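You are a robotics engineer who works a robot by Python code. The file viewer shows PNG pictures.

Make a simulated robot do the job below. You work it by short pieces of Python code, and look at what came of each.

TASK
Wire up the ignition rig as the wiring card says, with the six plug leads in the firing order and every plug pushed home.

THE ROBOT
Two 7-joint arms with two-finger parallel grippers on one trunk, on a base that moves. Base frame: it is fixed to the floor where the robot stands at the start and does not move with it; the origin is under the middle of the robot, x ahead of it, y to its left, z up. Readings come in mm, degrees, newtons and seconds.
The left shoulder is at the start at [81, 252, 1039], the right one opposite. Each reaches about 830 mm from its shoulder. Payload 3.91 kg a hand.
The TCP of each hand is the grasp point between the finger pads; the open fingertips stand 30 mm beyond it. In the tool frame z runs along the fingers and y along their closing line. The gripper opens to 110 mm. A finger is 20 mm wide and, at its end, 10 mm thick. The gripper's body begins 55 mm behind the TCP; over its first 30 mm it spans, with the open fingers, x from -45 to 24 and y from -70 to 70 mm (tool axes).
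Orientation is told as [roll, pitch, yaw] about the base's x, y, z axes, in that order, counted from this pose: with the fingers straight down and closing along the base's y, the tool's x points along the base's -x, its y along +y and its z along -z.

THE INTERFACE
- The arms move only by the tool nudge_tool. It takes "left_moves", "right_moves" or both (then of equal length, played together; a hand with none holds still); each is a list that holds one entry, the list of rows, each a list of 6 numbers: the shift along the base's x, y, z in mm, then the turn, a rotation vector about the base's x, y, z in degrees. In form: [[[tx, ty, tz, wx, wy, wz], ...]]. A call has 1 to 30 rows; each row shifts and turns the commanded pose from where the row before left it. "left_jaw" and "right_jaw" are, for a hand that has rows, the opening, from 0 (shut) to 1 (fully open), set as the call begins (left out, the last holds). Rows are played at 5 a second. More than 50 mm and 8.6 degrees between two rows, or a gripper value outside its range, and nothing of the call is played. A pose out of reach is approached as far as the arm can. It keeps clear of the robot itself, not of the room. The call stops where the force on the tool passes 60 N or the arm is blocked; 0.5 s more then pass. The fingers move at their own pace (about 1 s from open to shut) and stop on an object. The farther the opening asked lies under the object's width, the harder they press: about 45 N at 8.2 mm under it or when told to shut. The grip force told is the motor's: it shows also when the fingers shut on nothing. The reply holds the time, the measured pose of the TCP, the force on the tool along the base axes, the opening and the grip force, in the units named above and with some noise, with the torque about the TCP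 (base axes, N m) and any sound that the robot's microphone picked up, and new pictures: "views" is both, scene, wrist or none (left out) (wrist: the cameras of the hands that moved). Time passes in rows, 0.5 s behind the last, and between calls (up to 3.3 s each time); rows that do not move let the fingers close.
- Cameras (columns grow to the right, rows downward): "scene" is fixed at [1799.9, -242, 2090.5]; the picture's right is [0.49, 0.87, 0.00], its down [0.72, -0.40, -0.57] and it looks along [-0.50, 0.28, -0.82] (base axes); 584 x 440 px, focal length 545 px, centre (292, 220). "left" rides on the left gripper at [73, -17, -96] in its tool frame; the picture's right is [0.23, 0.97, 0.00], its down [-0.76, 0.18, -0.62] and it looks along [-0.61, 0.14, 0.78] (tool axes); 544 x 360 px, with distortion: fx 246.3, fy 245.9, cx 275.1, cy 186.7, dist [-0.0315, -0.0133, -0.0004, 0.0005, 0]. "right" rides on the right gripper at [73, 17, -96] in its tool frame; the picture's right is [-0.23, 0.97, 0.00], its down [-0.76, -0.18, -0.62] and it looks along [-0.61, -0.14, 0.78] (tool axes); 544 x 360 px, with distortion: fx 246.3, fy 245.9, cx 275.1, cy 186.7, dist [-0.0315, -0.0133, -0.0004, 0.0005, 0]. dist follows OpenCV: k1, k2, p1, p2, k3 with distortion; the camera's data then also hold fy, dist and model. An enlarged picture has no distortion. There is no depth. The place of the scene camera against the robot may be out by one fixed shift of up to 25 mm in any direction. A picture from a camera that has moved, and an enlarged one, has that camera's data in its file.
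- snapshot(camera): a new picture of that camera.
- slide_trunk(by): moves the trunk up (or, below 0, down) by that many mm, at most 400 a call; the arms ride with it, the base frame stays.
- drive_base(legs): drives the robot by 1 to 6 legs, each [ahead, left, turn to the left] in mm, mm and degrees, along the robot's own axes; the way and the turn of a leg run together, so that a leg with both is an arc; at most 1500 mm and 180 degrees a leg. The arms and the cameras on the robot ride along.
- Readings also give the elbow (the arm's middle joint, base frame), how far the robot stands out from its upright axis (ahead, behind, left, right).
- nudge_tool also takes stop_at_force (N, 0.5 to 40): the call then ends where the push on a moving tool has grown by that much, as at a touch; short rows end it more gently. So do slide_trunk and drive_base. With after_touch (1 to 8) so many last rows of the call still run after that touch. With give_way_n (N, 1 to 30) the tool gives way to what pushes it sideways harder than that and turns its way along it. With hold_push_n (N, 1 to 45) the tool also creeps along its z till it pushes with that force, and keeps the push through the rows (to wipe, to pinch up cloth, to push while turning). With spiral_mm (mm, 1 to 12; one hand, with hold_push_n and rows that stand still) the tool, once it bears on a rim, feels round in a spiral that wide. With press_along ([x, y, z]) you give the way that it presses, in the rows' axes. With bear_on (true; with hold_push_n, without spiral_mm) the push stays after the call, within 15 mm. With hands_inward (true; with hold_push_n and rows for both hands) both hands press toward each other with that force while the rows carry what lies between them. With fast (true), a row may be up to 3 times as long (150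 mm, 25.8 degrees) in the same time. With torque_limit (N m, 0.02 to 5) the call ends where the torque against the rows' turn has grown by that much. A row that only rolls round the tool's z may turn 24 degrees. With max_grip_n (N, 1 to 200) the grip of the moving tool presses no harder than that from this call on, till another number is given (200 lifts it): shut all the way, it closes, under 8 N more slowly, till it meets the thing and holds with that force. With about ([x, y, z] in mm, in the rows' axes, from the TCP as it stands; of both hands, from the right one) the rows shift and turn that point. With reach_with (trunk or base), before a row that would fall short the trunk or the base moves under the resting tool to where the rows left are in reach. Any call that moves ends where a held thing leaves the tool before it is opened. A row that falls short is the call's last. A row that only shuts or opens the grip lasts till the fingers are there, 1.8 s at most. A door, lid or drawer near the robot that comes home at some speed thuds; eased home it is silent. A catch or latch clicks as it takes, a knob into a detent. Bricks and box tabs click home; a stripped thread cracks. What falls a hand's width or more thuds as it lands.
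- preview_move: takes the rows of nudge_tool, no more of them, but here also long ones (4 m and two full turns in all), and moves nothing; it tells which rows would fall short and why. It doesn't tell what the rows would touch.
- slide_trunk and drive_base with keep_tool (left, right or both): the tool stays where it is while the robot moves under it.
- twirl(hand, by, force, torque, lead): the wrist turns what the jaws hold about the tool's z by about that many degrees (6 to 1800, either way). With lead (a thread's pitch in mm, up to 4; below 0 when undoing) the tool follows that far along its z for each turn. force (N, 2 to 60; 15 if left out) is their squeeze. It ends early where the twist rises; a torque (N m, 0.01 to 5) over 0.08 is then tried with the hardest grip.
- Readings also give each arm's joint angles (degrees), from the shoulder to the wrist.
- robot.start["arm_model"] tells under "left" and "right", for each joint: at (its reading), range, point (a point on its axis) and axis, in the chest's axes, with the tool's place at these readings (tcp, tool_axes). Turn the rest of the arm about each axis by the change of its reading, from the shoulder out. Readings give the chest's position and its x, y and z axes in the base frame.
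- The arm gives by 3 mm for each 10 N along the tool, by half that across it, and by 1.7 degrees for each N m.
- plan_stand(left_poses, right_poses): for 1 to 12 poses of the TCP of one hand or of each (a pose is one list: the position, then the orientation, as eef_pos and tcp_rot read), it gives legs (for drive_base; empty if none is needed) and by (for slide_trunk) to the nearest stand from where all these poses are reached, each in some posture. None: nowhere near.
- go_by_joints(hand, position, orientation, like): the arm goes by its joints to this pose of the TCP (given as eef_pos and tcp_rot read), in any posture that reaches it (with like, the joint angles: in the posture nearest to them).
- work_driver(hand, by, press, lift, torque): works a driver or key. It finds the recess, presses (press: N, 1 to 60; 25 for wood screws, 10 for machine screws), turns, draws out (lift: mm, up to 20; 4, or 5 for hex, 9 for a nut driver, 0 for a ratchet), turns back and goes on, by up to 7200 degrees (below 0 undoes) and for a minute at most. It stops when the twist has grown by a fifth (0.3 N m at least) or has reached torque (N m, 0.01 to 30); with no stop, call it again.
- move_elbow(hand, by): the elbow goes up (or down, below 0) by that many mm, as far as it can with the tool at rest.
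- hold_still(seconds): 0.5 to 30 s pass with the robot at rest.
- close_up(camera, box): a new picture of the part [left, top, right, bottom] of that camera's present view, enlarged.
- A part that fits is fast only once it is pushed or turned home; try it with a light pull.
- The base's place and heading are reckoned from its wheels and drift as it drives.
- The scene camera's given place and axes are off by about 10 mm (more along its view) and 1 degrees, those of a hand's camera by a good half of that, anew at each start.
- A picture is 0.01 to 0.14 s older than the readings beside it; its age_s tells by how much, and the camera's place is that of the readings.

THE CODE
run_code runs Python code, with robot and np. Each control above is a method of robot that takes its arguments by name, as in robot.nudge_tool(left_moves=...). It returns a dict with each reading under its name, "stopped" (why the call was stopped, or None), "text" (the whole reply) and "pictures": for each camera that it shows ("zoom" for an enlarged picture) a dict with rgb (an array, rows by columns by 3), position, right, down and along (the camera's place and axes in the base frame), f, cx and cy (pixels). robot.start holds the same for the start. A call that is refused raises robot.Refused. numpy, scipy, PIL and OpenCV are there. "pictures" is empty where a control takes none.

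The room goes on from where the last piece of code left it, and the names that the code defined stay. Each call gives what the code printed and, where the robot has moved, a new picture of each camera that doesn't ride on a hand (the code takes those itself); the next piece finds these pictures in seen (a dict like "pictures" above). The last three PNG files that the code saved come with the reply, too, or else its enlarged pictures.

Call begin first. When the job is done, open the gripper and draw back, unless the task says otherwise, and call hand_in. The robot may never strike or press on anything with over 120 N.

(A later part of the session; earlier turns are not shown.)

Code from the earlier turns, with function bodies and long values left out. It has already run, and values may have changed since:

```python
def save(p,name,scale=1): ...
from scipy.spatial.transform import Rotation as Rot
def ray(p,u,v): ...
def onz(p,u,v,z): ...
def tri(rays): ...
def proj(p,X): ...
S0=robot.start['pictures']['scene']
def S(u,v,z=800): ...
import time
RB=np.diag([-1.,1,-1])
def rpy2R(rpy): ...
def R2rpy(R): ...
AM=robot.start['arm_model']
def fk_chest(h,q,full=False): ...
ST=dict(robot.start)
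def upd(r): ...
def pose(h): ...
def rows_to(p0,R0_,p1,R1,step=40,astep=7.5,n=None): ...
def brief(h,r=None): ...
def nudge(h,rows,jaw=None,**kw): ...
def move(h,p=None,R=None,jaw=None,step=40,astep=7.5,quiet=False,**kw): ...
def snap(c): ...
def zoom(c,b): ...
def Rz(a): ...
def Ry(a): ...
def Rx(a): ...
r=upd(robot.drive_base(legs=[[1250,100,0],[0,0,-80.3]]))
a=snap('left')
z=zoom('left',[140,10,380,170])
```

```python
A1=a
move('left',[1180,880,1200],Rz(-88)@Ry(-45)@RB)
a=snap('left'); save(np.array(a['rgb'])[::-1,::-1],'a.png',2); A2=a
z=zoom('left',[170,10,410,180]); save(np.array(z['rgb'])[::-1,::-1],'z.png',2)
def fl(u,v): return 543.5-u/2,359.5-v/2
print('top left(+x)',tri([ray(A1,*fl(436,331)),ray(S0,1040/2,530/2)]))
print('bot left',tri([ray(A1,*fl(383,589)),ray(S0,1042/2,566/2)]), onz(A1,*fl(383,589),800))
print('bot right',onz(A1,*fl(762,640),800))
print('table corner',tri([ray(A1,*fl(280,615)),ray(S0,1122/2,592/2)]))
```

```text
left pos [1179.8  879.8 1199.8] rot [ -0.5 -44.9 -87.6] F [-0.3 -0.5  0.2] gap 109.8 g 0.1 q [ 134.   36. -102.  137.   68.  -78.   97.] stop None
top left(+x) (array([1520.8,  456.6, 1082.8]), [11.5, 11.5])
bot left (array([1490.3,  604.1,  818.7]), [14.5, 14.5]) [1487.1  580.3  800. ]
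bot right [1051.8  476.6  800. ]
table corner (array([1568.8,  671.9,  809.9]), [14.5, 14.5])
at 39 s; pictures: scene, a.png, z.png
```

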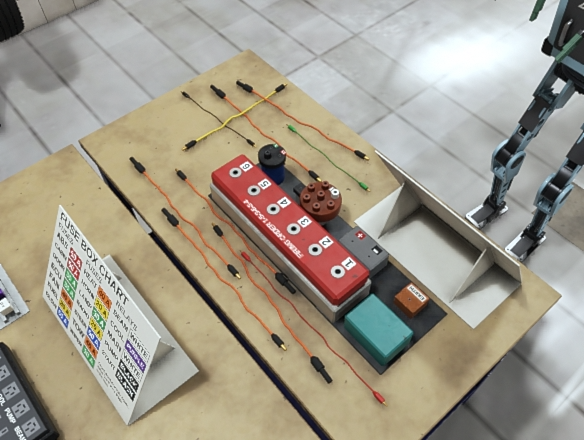

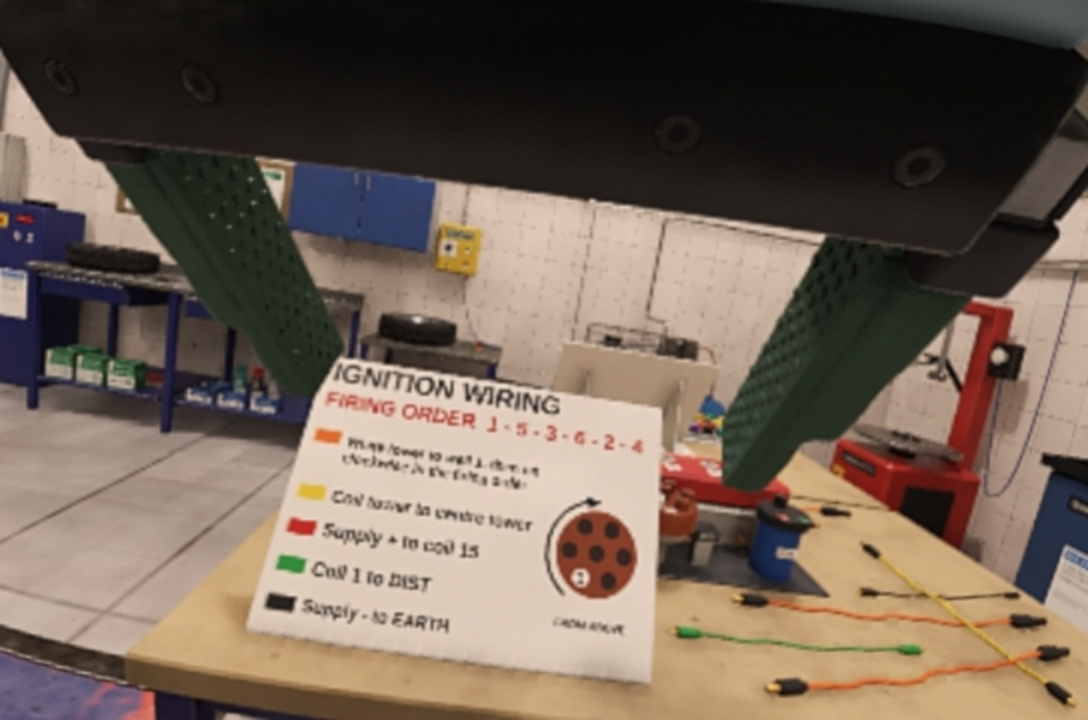

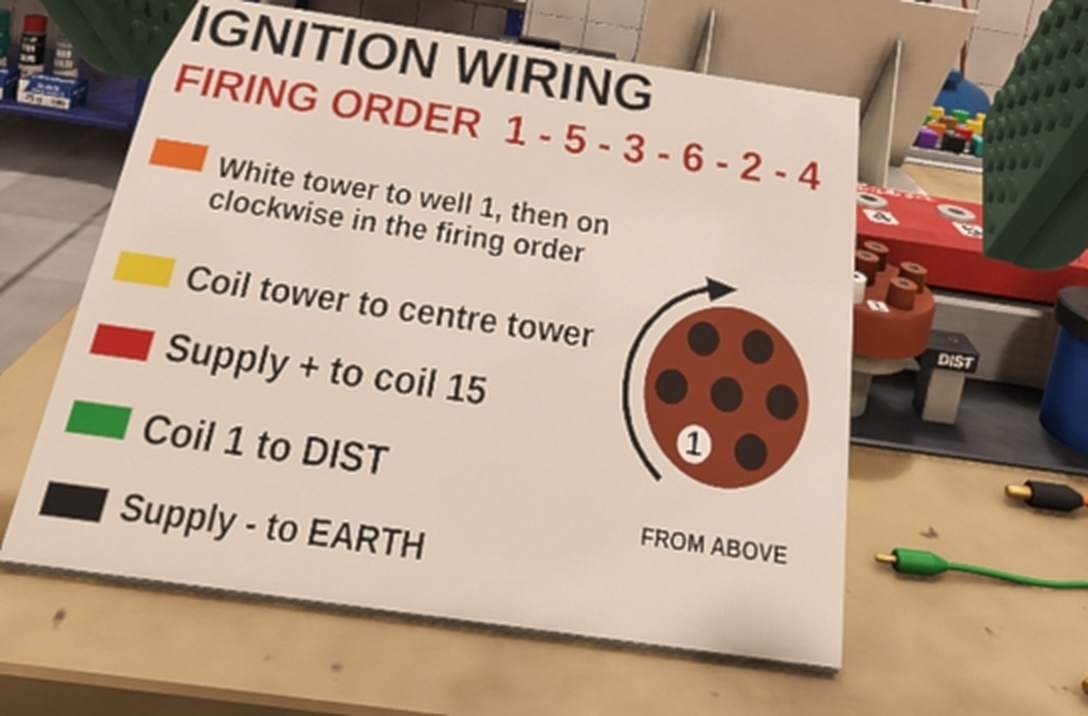

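```python
move('left',[1290,900,1230],Rz(-79)@Ry(-20)@RB)
r=upd(robot.drive_base(legs=[[300,-263,0]])); print(r['text'])
a=snap('left'); save(np.array(a['rgb'])[::-1,::-1],'a.png',2)
b=snap('right'); save(np.array(b['rgb'])[::-1,::-1],'b.png',2)
```

```text
left pos [1288.4  901.1 1230.1] rot [  0.  -19.7 -79. ] F [ 0.  -0.8 -0.4] gap 109.8 g 0.0 q [139.  52. -99. 124. 101. -88.  71.] stop None
clock: 44.2
left_eef_pos: [1092.1, 555.7, 1230.0]
left_tcp_rot: [0.0, -19.7, -79.0]
left_force: [0.4, -0.6, 0.1]
left_ft_torque: [0.01, 0.0, 0.0]
left_finger_gap: 109.8
left_grasp_force: 0.0
left_joint angles: [139.2, 51.6, -98.7, 123.9, 101.0, -88.0, 71.1]
left_elbow: [1332.7, 792.6, 1373.0]
right_eef_pos: [716.8, 548.7, 1218.3]
right_tcp_rot: [-0.2, 0.0, -78.6]
right_force: [-0.2, 0.0, -0.4]
right_ft_torque: [0.0, -0.02, 0.0]
right_finger_gap: 110.1
right_grasp_force: 0.2
right_joint angles: [106.3, 37.1, -60.4, 122.0, -69.4, 115.0, -89.8]
right_elbow: [442.7, 523.2, 1268.4]
trunk travel left (down, up): [-491.0, 23.0]
robot x, y, heading: [816.3, 901.4, -78.7]
stands out: [418.0, 280.0, 562.0, 508.0]
chest position: [806.9, 899.3, 1242.9]
chest axes: [[0.19, -0.9565, -0.2213], [0.9809, 0.1947, 0.0004], [0.0428, -0.2171, 0.9752]]
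at 44 s; pictures: scene, a.png, b.png
```

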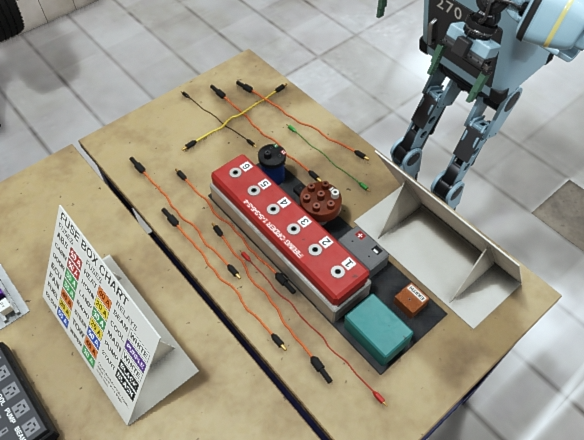

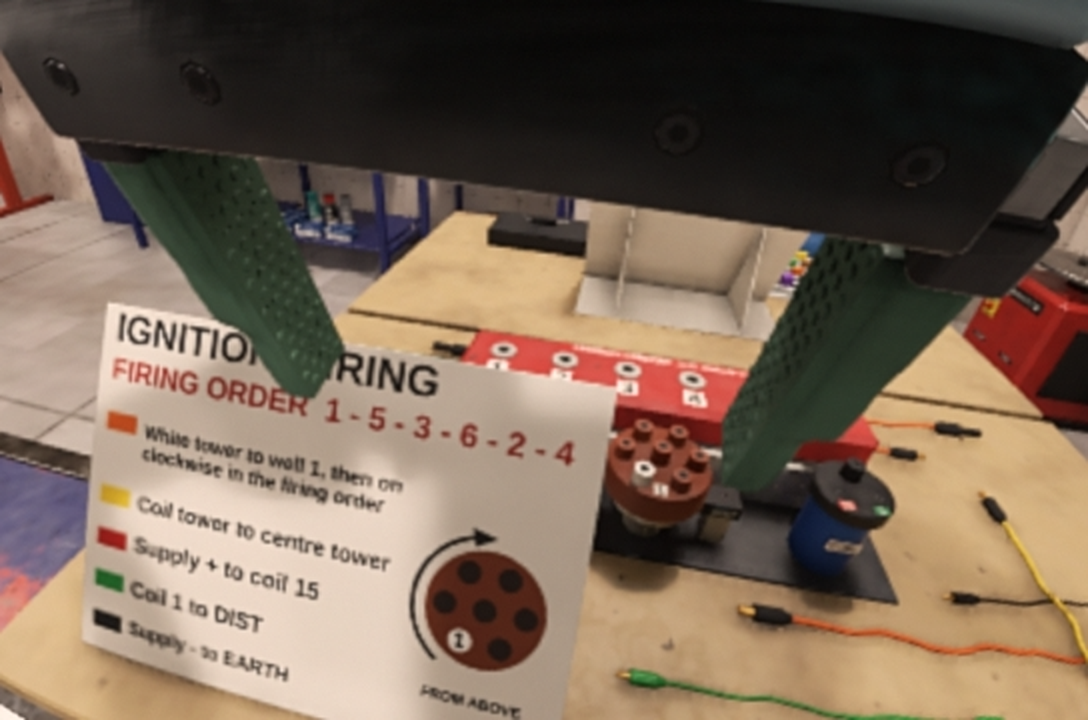

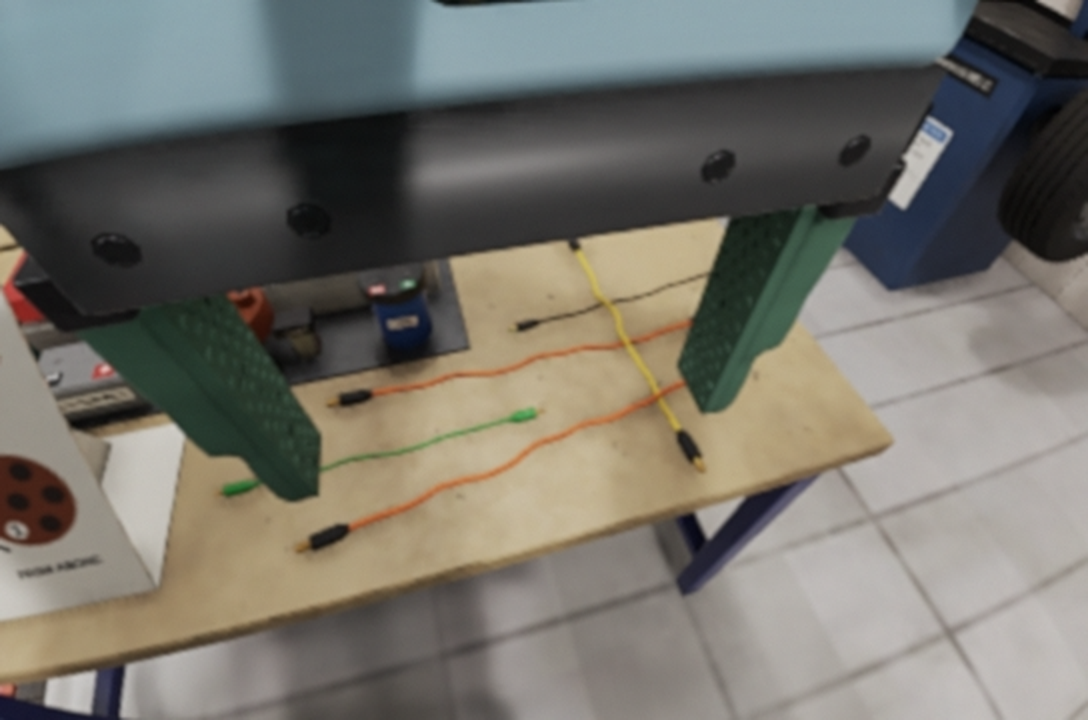

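```python
c1=onz(b,*fl(893,440),800); c2=onz(b,*fl(0,672),800); c3=onz(b,*fl(500,548),800)
print(c1,c2,c3,np.degrees(np.arctan2(*(c2-c1)[[1,0]])))
WF=dict(psi=-78.0,o=np.array([c1[0],c1[1],0.]))
def WR(): return Rz(WF['psi'])
def w2b(p): return WR()@np.array(p,float)+WF['o']
def b2w(p): return WR().T@(np.array(p,float)-WF['o'])
def wpose(h):
    p,R=pose(h); return b2w(p),WR().T@R
def wmove(h,p=None,R=None,**kw):
    q=kw.pop('quiet',False)
    r=move(h,None if p is None else w2b(p),None if R is None else WR()@R,quiet=True,**kw)
    if not q: wbrief(h)
    return r
def wbrief(h):
    p,R=wpose(h)
    print(h,'W',p,'z',np.round(R[:,2],2).tolist(),'x',np.round(R[:,0],2).tolist(),'F',WR().T@np.array(ST[h+'_force']),'gap',ST[h+'_finger_gap'],'g',ST[h+'_grasp_force'],'q',np.round(ST[h+'_joint angles']).astype(int).tolist(),'elb',b2w(ST[h+'_elbow']).round(),'stop',ST.get('stopped'))
def wpic(p):
    q=dict(p); q['position']=b2w(p['position'])
    for k in('right','down','along'): q[k]=WR().T@np.array(p[k])
    return q
def base_w():
    x,y,hd=ST['robot x, y, heading']; return np.r_[b2w([x,y,0])[:2],(hd-WF['psi']+180)%360-180]
print(base_w()); wbrief('left'); wbrief('right')
wmove('right',[80,300,1220],Rz(90)@RB)
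wmove('right',[120,300,1220],Ry(-20)@Rz(175)@RB)
wmove('right',[250,400,1150],Ry(-40)@Rz(180)@RB)
b=snap('right'); save(b,'b.png',2)
```

```text
[285.7 370.9 800. ] [1225.3  592.3  800. ] [749.2 474.  800. ] 13.25595497058262
[-408.5  629.3   -0.7]
left W [ -13.1  827.2 1230. ] z [0.34, -0.01, -0.94] x [-0.94, 0.02, -0.34] F [0.7 0.3 0.1] gap 109.8 g 0.0 q [139, 52, -99, 124, 101, -88, 71] elb [-195. 1112. 1373.] stop None
right W [ -84.2  458.6 1218.3] z [-0.0, -0.0, -1.0] x [-1.0, 0.01, 0.0] F [-0.  -0.2 -0.4] gap 110.1 g 0.2 q [106, 37, -60, 122, -69, 115, -90] elb [-116.  185. 1268.] stop None
right W [  13.7  363.2 1219.2] z [0.0, 0.0, -1.0] x [-0.61, -0.79, 0.0] F [-0.1  0.3 -0.7] gap 110.1 g 0.0 q [109, 47, -67, 104, -78, 115, -172] elb [-147.  135. 1274.] stop None
right W [  12.8  363.3 1219.2] z [0.0, -0.0, -1.0] x [-0.61, -0.79, -0.0] F [-0.4 -0.4 -0.2] gap 110.1 g 0.1 q [109, 47, -67, 105, -79, 115, -172] elb [-147.  135. 1274.] stop None
right W [  12.5  365.4 1218.6] z [0.0, -0.0, -1.0] x [-0.61, -0.79, 0.0] F [ 0.5 -0.1 -1.1] gap 110.1 g 0.0 q [109, 47, -67, 105, -79, 115, -172] elb [-147.  135. 1274.] stop None
at 47 s; pictures: scene, b.png
```

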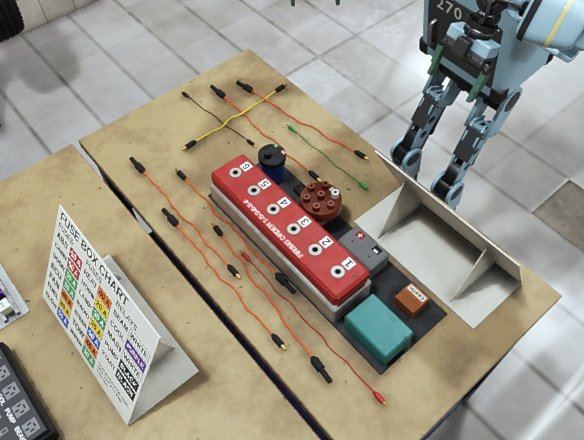

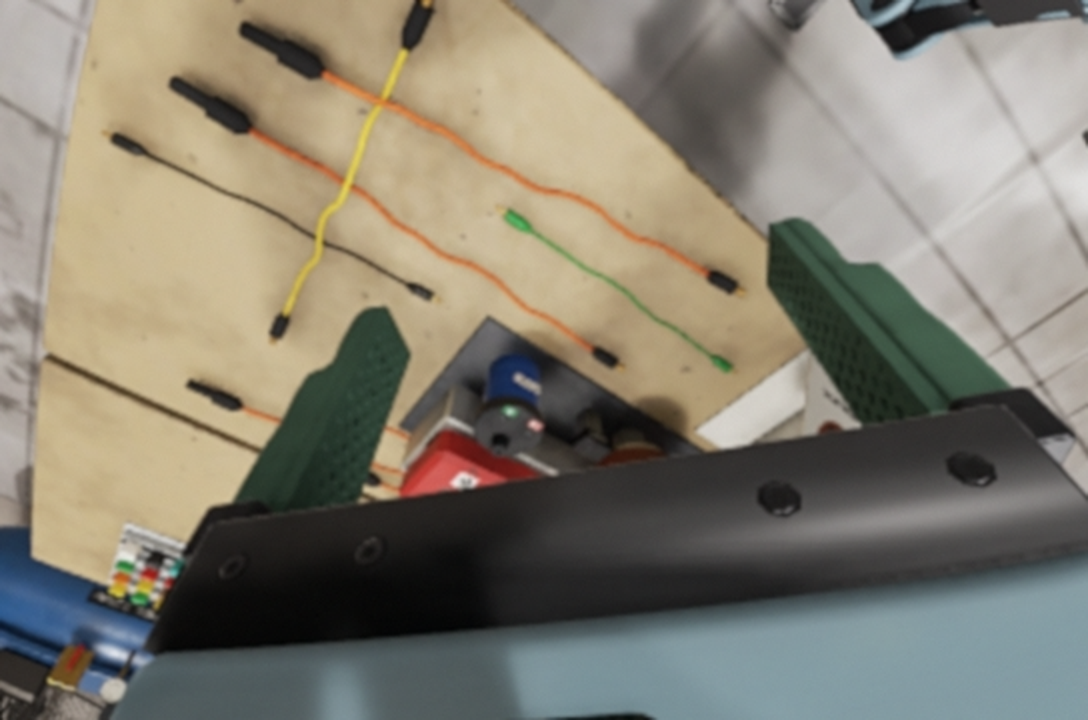

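```python
LIM=np.array(AM['left']['range'],float)
def _rot(ax,a):
    a=np.radians(np.asarray(a,float)); c,s=np.cos(a),np.sin(a); R=np.zeros(a.shape+(3,3)); i,j,k={'x':(0,1,2),'y':(1,2,0),'z':(2,0,1)}[ax]
    R[...,i,i]=1;R[...,j,j]=c;R[...,k,k]=c;R[...,j,k]=-s;R[...,k,j]=s; return R
UA=np.array([30,0,-333.]);FA=np.array([-30,0,-307.])
def fk(h,q):
    s=1 if h=='left' else -1; q=np.asarray(q,float)
    Sh=np.array([20,252.*s,0]); Rs=_rot('y',-q[...,0])@_rot('x',s*q[...,1])@_rot('z',s*q[...,2])
    E=Sh+Rs@UA; Re=Rs@_rot('y',-q[...,3]); Wr=E+Re@FA
    Rt=Re@_rot('z',s*q[...,4])@_rot('y',-q[...,5])@_rot('z',s*q[...,6])@RB
    return Wr+190*Rt[...,:,2],Rt,Sh,E,Wr
def chest():
    return np.array(ST['chest position'],float),Rot.from_matrix(np.array(ST['chest axes']).T).as_matrix()
def wchest():
    c,C=chest(); return b2w(c),WR().T@C
def ik_all(h,p,R,ch=None,nphi=72):
    """p,R in W. returns all solutions (q, elbow W, margin)"""
    c,C=ch if ch is not None else wchest(); s=1 if h=='left' else -1
    pc=C.T@(np.array(p,float)-c); Rc=C.T@R
    Sh=np.array([20,252.*s,0]); w=pc-190*Rc[:,2]-Sh; d=np.linalg.norm(w)
    a,b_=np.linalg.norm(UA),np.linalg.norm(FA); cs=(d*d-a*a-b_*b_)/(2*a*b_)
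    if abs(cs)>1: return np.zeros((0,7)),np.zeros((0,3)),np.zeros(0)
    q4=np.degrees(np.arccos(cs)+np.arctan2(30,333)+np.arctan2(30,307))
    v=UA+_rot('y',-q4)@FA; vn=v/np.linalg.norm(v); wn=w/d
    ax=np.cross(vn,wn); R0_=Rot.from_rotvec(ax/(np.linalg.norm(ax)+1e-12)*np.arccos(np.clip(vn@wn,-1,1))).as_matrix()
    ph=np.linspace(0,2*np.pi,nphi,endpoint=False); Rs=Rot.from_rotvec(ph[:,None]*wn).as_matrix()@R0_
    e=Rot.from_matrix(Rs).as_euler('YXZ',degrees=True)
    e2=np.c_[e[:,0]+180,180-e[:,1],e[:,2]+180]
    Rw=np.transpose(Rs@_rot('y',-q4),(0,2,1))@Rc@RB.T
    f=Rot.from_matrix(Rw).as_euler('ZYZ',degrees=True); f2=np.c_[f[:,0]+180,-f[:,1],f[:,2]+180]
    Q=[];E=[]
    for ee in(e,e2):
        for ff in(f,f2):
            Q.append(np.c_[-ee[:,0],s*ee[:,1],s*ee[:,2],np.full(nphi,q4),s*ff[:,0],-ff[:,1],s*ff[:,2]]);E.append((Sh+Rs@UA)@C.T+c)
    Q=(np.vstack(Q)+180)%360-180;E=np.vstack(E)
    m=np.minimum(Q-LIM[:,0],LIM[:,1]-Q).min(1); ok=m>0
    return Q[ok],E[ok],m[ok]
def ik(h,p,R,ch=None,near=None,mm=5):
    Q,E,m=ik_all(h,p,R,ch)
    if len(Q)==0: return None
    if near is None: i=np.argmax(m)
    else: i=np.argmin(np.linalg.norm(Q-np.array(near),axis=1)+20*np.maximum(0,mm-m))
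    return Q[i],E[i],m[i]
import warnings; warnings.filterwarnings('ignore')
for h in('left','right'):
    c,C=wchest(); T,Rt,Sh,E,Wr=fk(h,ST[h+'_joint angles']); print(C@T+c,wpose(h)[0],C@E+c)
    print(ik(h,*wpose(h),near=ST[h+'_joint angles'],mm=0),ST[h+'_joint angles'])
for p in([250,400,1150],[300,500,1150],[350,600,1150]):
    print(ik('right',p,Ry(-40)@Rz(180)@RB,near=ST['right_joint angles']))
```

```text
[ -14.5  828.4 1229.8] [ -13.4  827.9 1230.3] [-195.1 1111.9 1370.3]
(array([139.2,  51.5, -98.4, 123.7, 101. , -88.2,  71.2]), array([-194.3, 1111.5, 1370. ]), np.float64(20.297219926008495)) [139.4, 51.6, -98.6, 123.9, 101.1, -88.2, 71.1]
[  10.7  364.1 1219.3] [  12.5  365.4 1218.6] [-151.4  139.5 1274. ]
(array([ 142.3,   47. , -111.8,  104.5,  116.8,  -91.8,   -0.6]), array([-197.6,  140.6, 1385.6]), np.float64(23.24880724522096)) [108.8, 47.1, -67.1, 104.9, -78.6, 115.1, -172.2]
(array([  75.8,   15.8,  -28.4,   81.3, -155.5,   94.7,   23.9]), array([ -93.3,  286.7, 1112.8]), np.float64(8.507724921525892))
(array([  88.8,    5.8,  -44.7,   58.1, -151.3,   82.8,   32.4]), array([ -64.5,  350.9, 1176.5]), np.float64(12.68643850510017))
None
at 47 s; pictures: none, as the robot has not moved
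```

```python
wmove('right',[40,380,1220],Ry(-20)@Rz(-30)@RB)
wmove('right',[80,400,1220],Ry(-30)@Rz(-110)@RB)
wmove('right',[120,420,1200],Ry(-40)@Rz(-180)@RB)
b=snap('right'); save(b,'b.png',2)
z=zoom('scene',[380,0,584,220]); save(z,'z.png',1.5)
```

```text
right W [  38.7  380.9 1220.9] z [0.34, -0.0, -0.94] x [-0.81, 0.5, -0.29] F [-0.1  0.3  0.5] gap 110.1 g 0.0 q [115, 50, -76, 114, -91, 99, -88] elb [-168.  129. 1299.] stop None
right W [  80.2  399.7 1220.7] z [0.5, 0.0, -0.87] x [0.29, 0.94, 0.17] F [ 0.1 -0.3 -0.2] gap 110.1 g 0.1 q [113, 47, -76, 112, -102, 94, -8] elb [-151.  143. 1292.] stop None
right W [ 121.   420.5 1197.2] z [0.64, -0.0, -0.76] x [0.76, -0.0, 0.64] F [-0.4 -0.6  0.1] gap 110.1 g 0.0 q [105, 44, -73, 112, -119, 90, 64] elb [-133.  155. 1256.] stop None
at 55 s; pictures: scene, b.png, z.png
```

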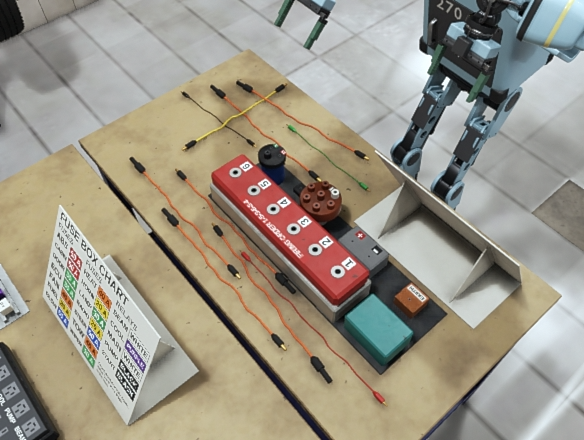

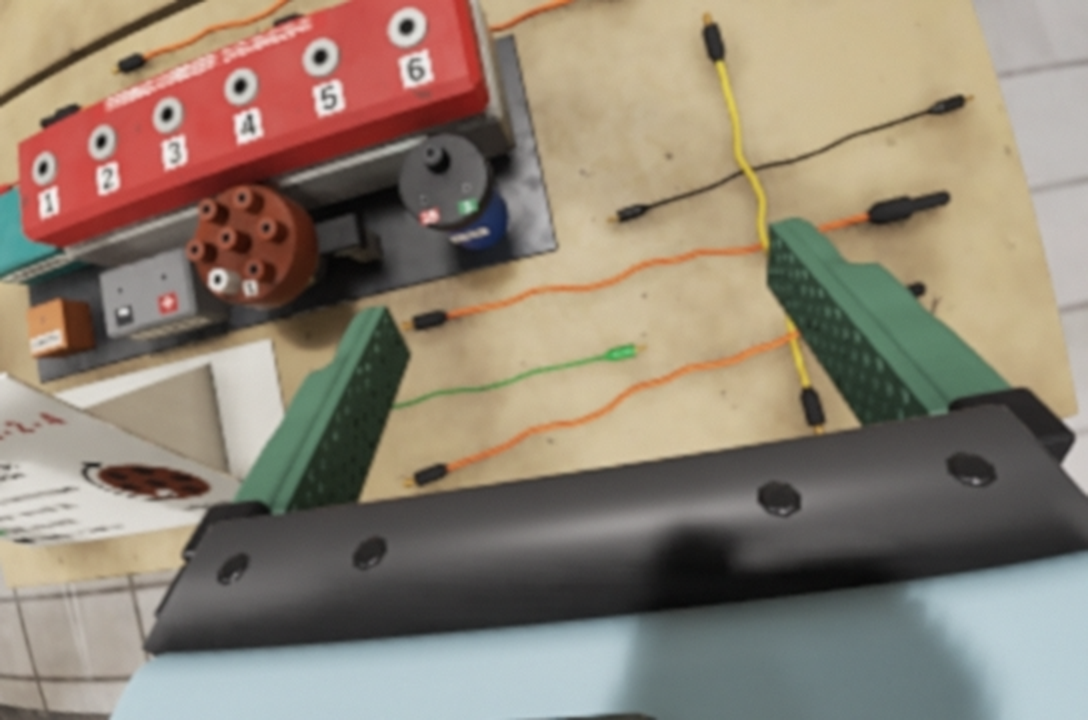

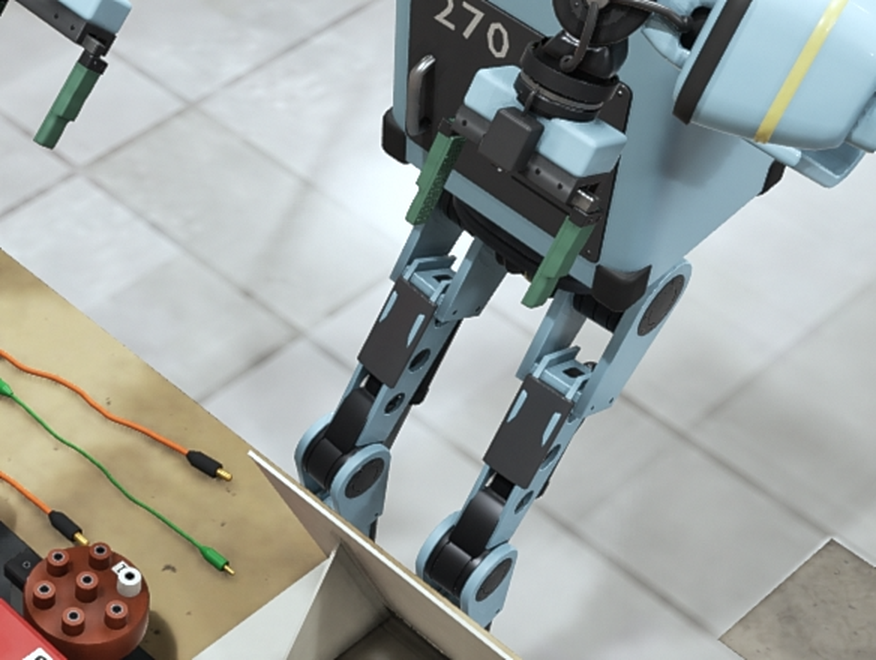

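```python
x,y,hd=ST['robot x, y, heading']; fw=Rz(hd)[:,0]; lf=Rz(hd)[:,1]
def sym(p,uvR,uvL):
    o1,d1=ray(p,*uvR);o2,d2=ray(p,*uvL); best=[]
    for zz in range(300,1300,5):
        a=o1+d1*(zz-o1[2])/d1[2]-[x,y,0];b_=o2+d2*(zz-o2[2])/d2[2]-[x,y,0]
        best.append((abs(a@lf+b_@lf),zz,a@fw,b_@fw,b_@lf))
    return np.array(min(best))
print(sym(z,(385/1.5,148/1.5),(632/1.5,312/1.5)))
print(sym(z,(325/1.5,480/1.5),(455/1.5,580/1.5)))
wmove('right',[100,480,1150],Ry(-5)@Rz(-180)@RB)
b=snap('right'); save(b,'b.png',2)
wmove('right',[30,330,1150],Ry(0)@Rz(-230)@RB)
b2=snap('right'); save(b2,'b2.png',2)
```

```text
[  2.2 835.  -72.9 -70.4 179.7]
[  0.6 330.  -21.8 -25.2 117.8]
right W [  97.1  480.4 1151.5] z [0.08, 0.0, -1.0] x [1.0, 0.01, 0.08] F [-0.2 -0.5  0.7] gap 110.1 g 0.1 q [106, 28, -78, 89, -91, 102, 60] elb [ -88.  234. 1265.] stop None
right W [  32.3  329.6 1148.6] z [-0.0, -0.0, -1.0] x [0.64, -0.76, 0.0] F [-0.1  0.7  0.1] gap 110.1 g 0.1 q [107, 53, -79, 104, -83, 104, 101] elb [-175.  115. 1266.] stop None
at 58 s; pictures: scene, b.png, b2.png
```

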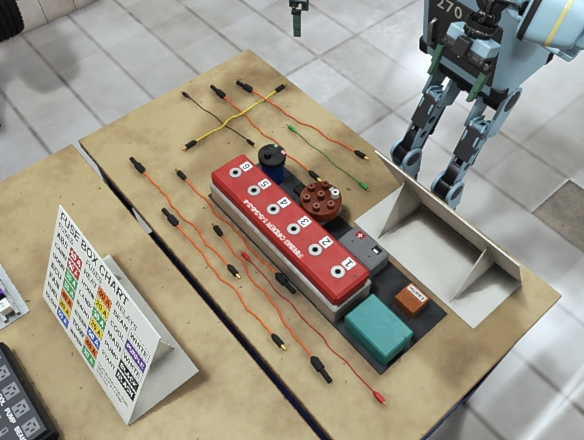

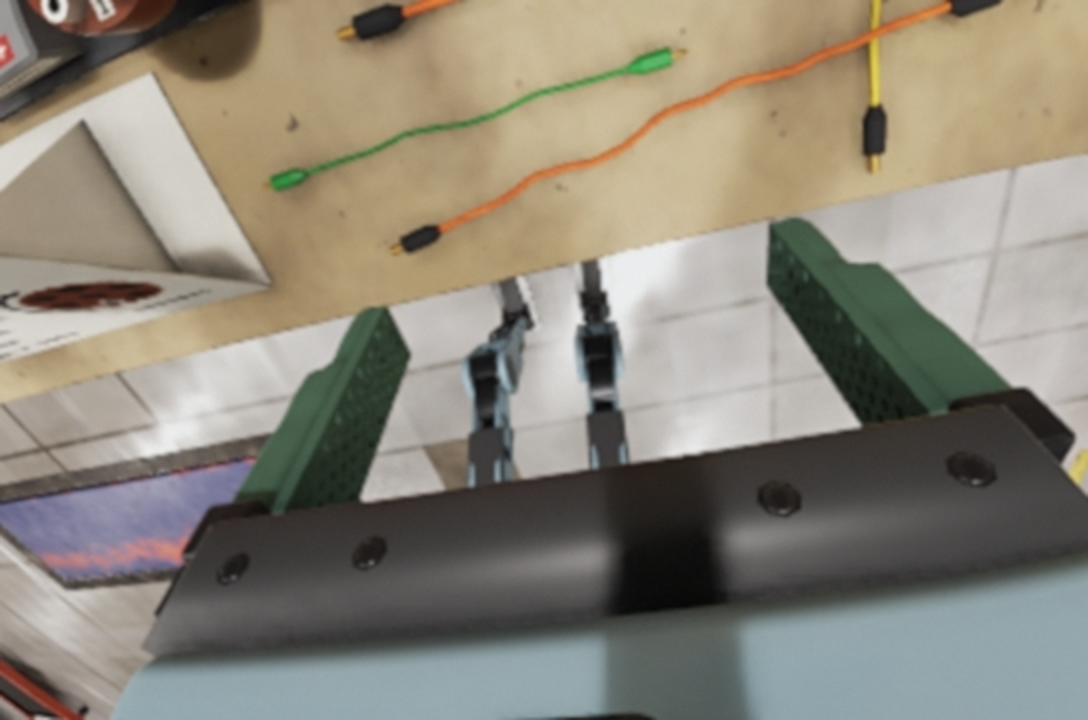

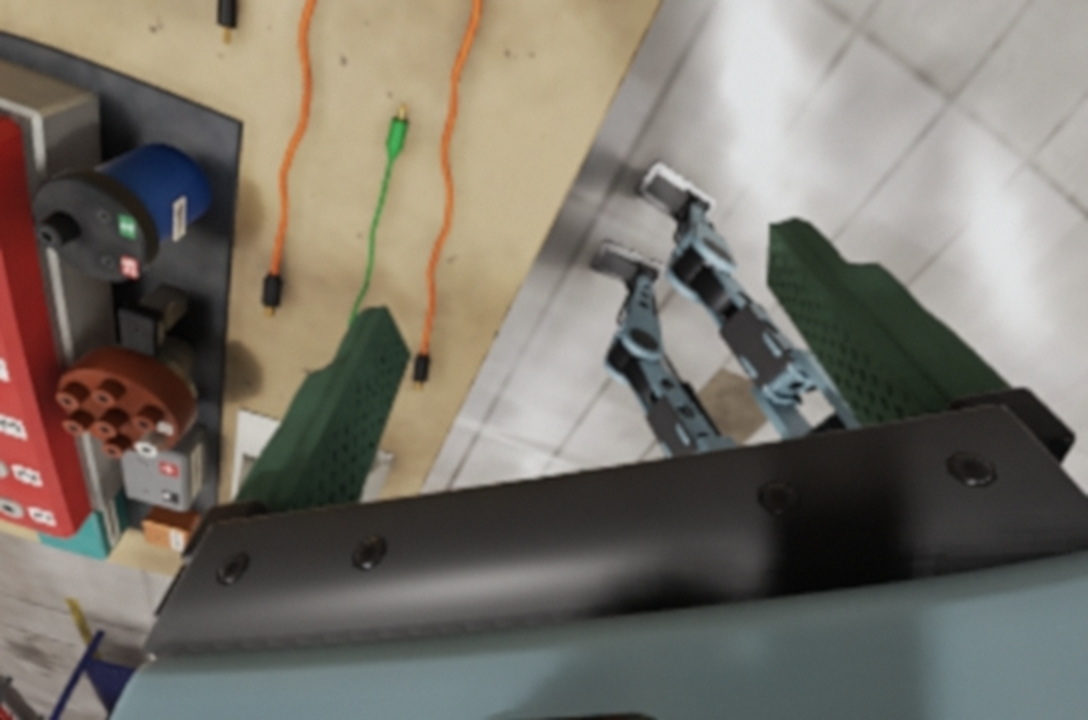

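```python
bw=base_w(); print(bw)
print('knees',tri([ray(wpic(b),300,175),ray(wpic(b2),350,140)]),tri([ray(wpic(b),243,185),ray(wpic(b2),315,182)]))
print('toes',onz(wpic(b2),324,89,10),onz(wpic(b2),299,129,10))
wmove('right',[0,330,1150],Rz(-45)@Ry(25)@Rz(-180)@RB)
b=snap('right'); save(b,'b.png',2)
wmove('right',[20,560,1150],Rz(-10)@Ry(20)@Rz(-180)@RB)
b2=snap('right'); save(b2,'b2.png',2)
```

```text
[-408.5  629.2   -0.7]
knees (array([-336.1,  497.2,  474.4]), [20.0, 20.0]) (array([-353. ,  729.9,  436.8]), [15.2, 15.2])
toes [-326.7  482.4   10. ] [-325.   721.8   10. ]
right W [   0.8  328.7 1150.8] z [-0.3, 0.3, -0.9] x [0.64, -0.64, -0.43] F [-0.9 -0.5  0.9] gap 110.1 g 0.1 q [102, 56, -75, 97, -62, 105, 92] elb [-190.  106. 1245.] stop None
right W [  18.7  560.7 1149.9] z [-0.33, 0.06, -0.94] x [0.93, -0.16, -0.34] F [-0.7 -0.1 -0.5] gap 110.1 g 0.0 q [111, 19, -86, 84, -64, 102, 79] elb [ -72.  285. 1289.] stop None
at 61 s; pictures: scene, b.png, b2.png
```

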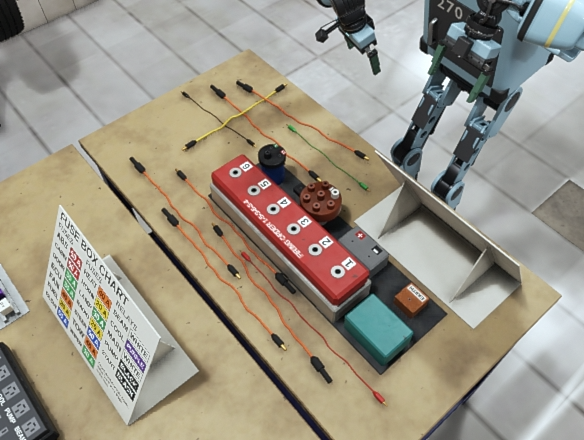

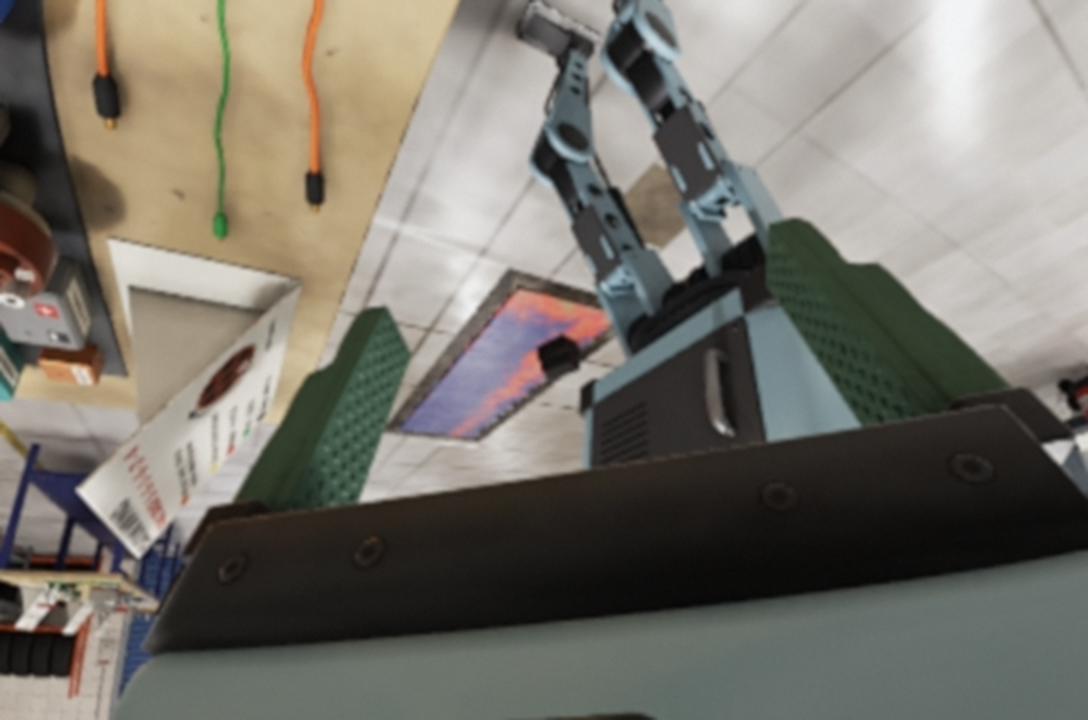

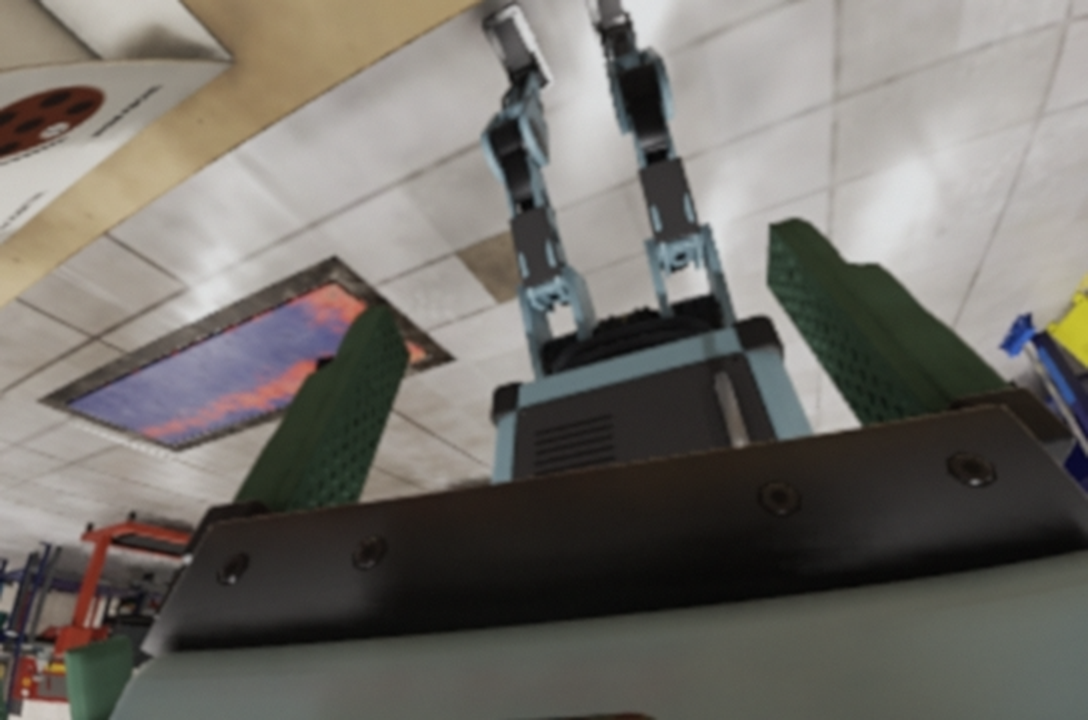

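```python
c,C=wchest(); print(c,ST['chest axes'])
for n,p1,p2 in [('botR',(745,282),(745,325)),('botL',(585,388),(500,390)),('panelR',(746,320),(742,354)),('handle',(712,355),(720,372)),('knee',(625,50),(640,85))]:
    X,e=tri([ray(wpic(b),p1[0]/2,p1[1]/2),ray(wpic(b2),p2[0]/2,p2[1]/2)]); print(n,X,e,C.T@(X-c))
for n,p1,p2 in [('card bot',(301,284),(232,61))]:
    X,e=tri([ray(wpic(b),p1[0]/2,p1[1]/2),ray(wpic(b2),p2[0]/2,p2[1]/2)]); print(n,X,e)
```

```text
[-408.9  622.  1243.8] [[0.19, -0.9573, -0.2178], [0.9809, 0.1947, -0.0004], [0.0428, -0.2135, 0.976]]
botR [-374.4  468.6  900.8] [0.8, 0.8] [ 110.4 -152.7 -326.8]
botL [-390.   777.8  886.1] [1.0, 1.0] [  94.3  156.2 -345.4]
panelR [-373.5  481.6  939.3] [3.7, 3.7] [ 102.6 -139.7 -289.1]
handle [-337.9  509.8  974.4] [4.6, 4.6] [ 129.4 -111.1 -247.2]
knee [-324.1  497.2  464.6] [2.7, 2.7] [ 254.  -123.3 -741.7]
card bot [ 25.7 788.  812.4] [4.1, 4.1]
at 61 s; pictures: none, as the robot has not moved
```

```python
wmove('right',[100,400,1200],Ry(-35)@Rz(-180)@RB)
wmove('left',[20,850,1260],Ry(-25)@Rz(-90)@RB)
wmove('left',[60,850,1260],Ry(-35)@Rz(-180)@RB)
def drive_to(X,Y,hd=0,**kw):
    bw=base_w(); d=Rz(-bw[2])@np.array([X-bw[0],Y-bw[1],0]); t=(hd-bw[2]+180)%360-180
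    legs=[[float(d[0]),float(d[1]),0]]
    if abs(t)>0.3: legs.append([0,0,float(t)])
    r=upd(robot.drive_base(legs=legs,**kw)); print('base',base_w(),'stop',r['stopped']); return r
drive_to(-225,480,-0.7)
wbrief('left');wbrief('right')
a=snap('left'); save(a,'a.png',2); b=snap('right'); save(b,'b.png',2)
```

```text
right W [ 100.2  401.2 1204.3] z [0.57, 0.0, -0.82] x [0.82, 0.0, 0.57] F [ 0.7 -1.1 -0.4] gap 110.1 g 0.0 q [119, 48, -88, 113, -106, 83, 65] elb [-161.  134. 1308.] stop None
left W [  19.1  850.6 1258.5] z [0.42, -0.0, -0.91] x [0.0, 1.0, -0.0] F [ 0.4  0.1 -0.7] gap 109.8 g 0.1 q [134, 54, -93, 119, 95, -91, -24] elb [-201. 1122. 1359.] stop None
left W [  59.9  850.  1261.7] z [0.58, 0.0, -0.82] x [0.82, 0.0, 0.58] F [-0.5  0.   0.1] gap 109.8 g 0.1 q [131, 53, -94, 118, 83, -85, -114] elb [-191. 1119. 1355.] stop None
base [-228.3  468.3   -1.1] stop None
left W [ 244.5  694.3 1260.8] z [0.58, -0.0, -0.82] x [0.82, -0.0, 0.58] F [ 0.7 -0.5 -0.5] gap 109.8 g 0.0 q [131, 53, -94, 118, 83, -85, -114] elb [  -8.  960. 1356.] stop None
right W [ 281.5  244.9 1201.8] z [0.57, 0.0, -0.82] x [0.82, -0.0, 0.57] F [0.7 0.1 0.3] gap 110.1 g 0.1 q [117, 48, -90, 112, -107, 82, 65] elb [  13.  -17. 1312.] stop None
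at 72 s; pictures: scene, a.png, b.png
```

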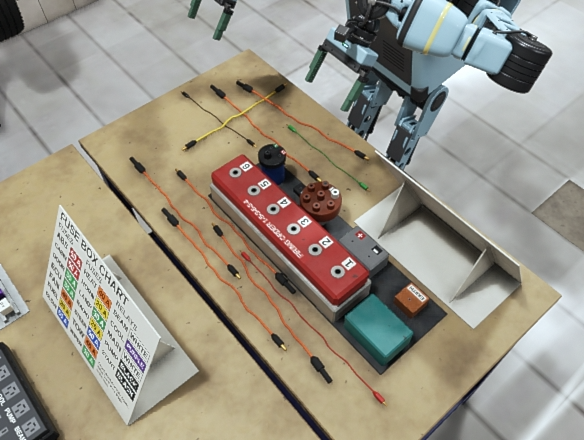

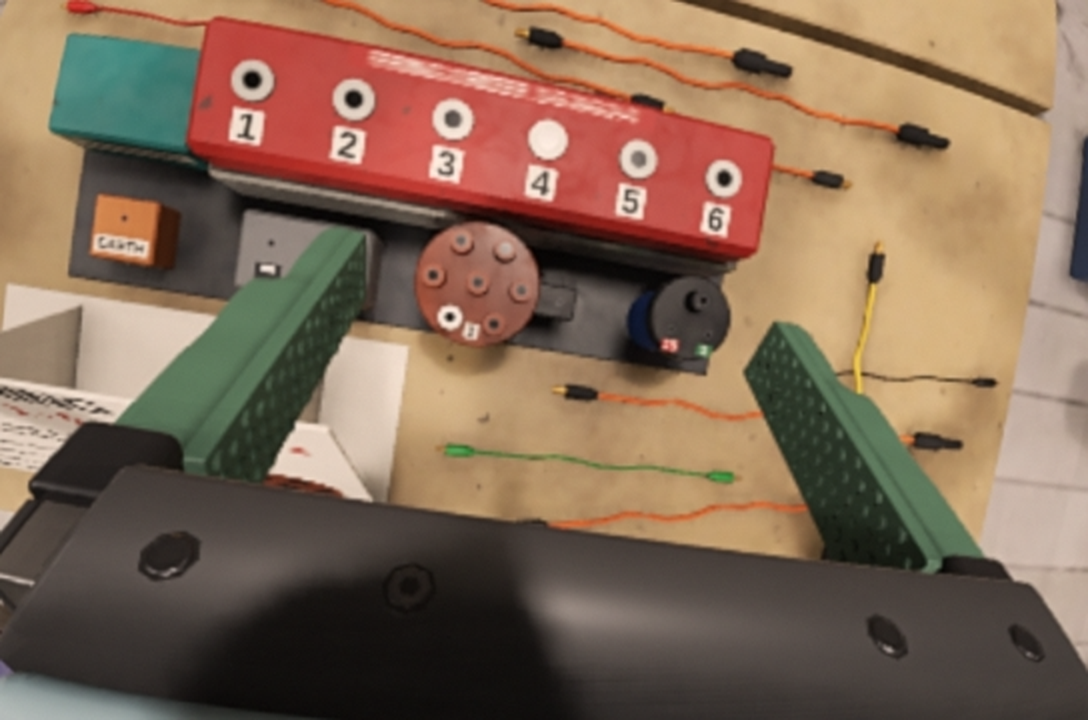

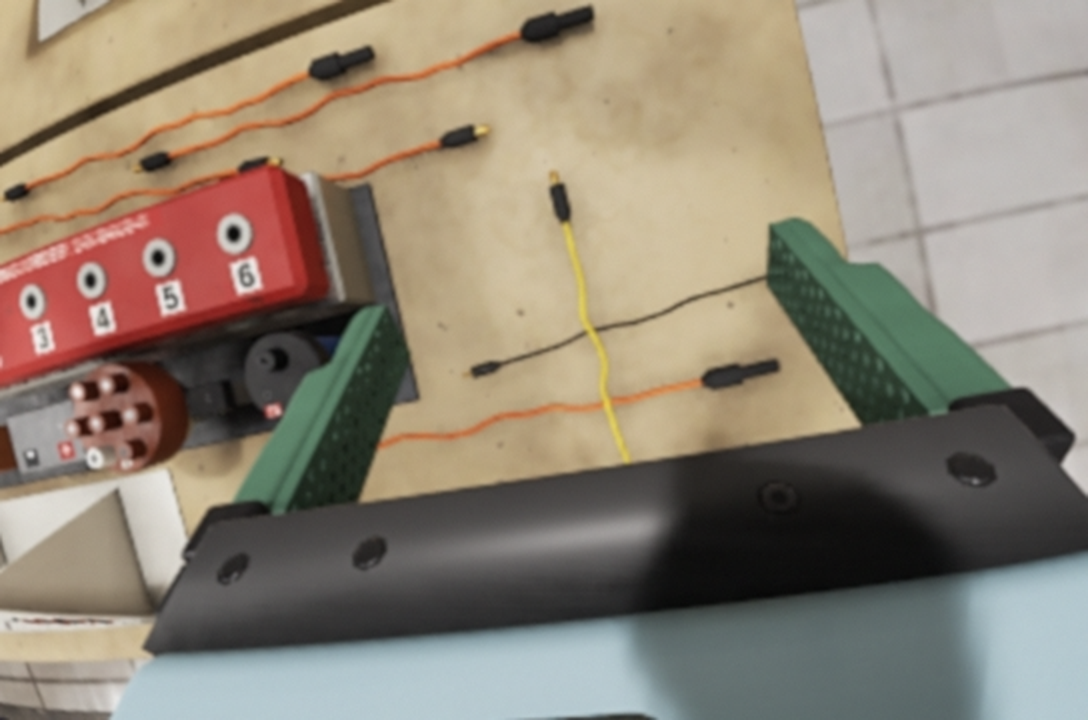

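```python
aw,bw_=wpic(a),wpic(b)
for n,p1,p2 in [('w6',(724,177),(233,233)),('w5',(638,159),(158,257)),('w4',(548,139),(91,280)),('w3',(453,119),(32,301)),('white',(450,317),(95,457)),('coil',(699,303),(267,358))]:
    print(n,tri([ray(aw,p1[0]/2-.25,p1[1]/2-.25),ray(bw_,p2[0]/2-.25,p2[1]/2-.25)]))
wmove('left',[330,650,1120],Ry(-35)@Rz(-180)@RB)
a=snap('left'); save(a,'a.png',2)
t=time.time()
aw=wpic(a)
uv=proj(aw,[315,715,950]); z=zoom('left',[uv[0]-75,uv[1]-50,uv[0]+75,uv[1]+50]); save(z,'z.png',2)
print(time.time()-t)
uv=proj(aw,[320,505,940]); z2=zoom('left',[uv[0]-60,uv[1]-40,uv[0]+60,uv[1]+40]); save(z2,'z2.png',2)
```

```text
w6 (array([432. , 525.9, 946.9]), [1.8, 1.8])
w5 (array([430.5, 607.5, 943.7]), [1.3, 1.3])
w4 (array([429.3, 689.7, 941.1]), [1.7, 1.7])
w3 (array([428.2, 773. , 938.3]), [1.7, 1.7])
white (array([263.5, 747. , 928. ]), [1.6, 1.6])
coil (array([320.1, 523.2, 939.4]), [2.3, 2.3])
left W [ 329.4  650.6 1120.8] z [0.58, -0.0, -0.82] x [0.82, -0.0, 0.58] F [ 0.1  0.1 -0.1] gap 109.8 g 0.1 q [116, 42, -101, 107, 66, -72, -109] elb [  62.  913. 1297.] stop None
0.9507191181182861
at 73 s; pictures: scene, a.png, z.png, z2.png
```

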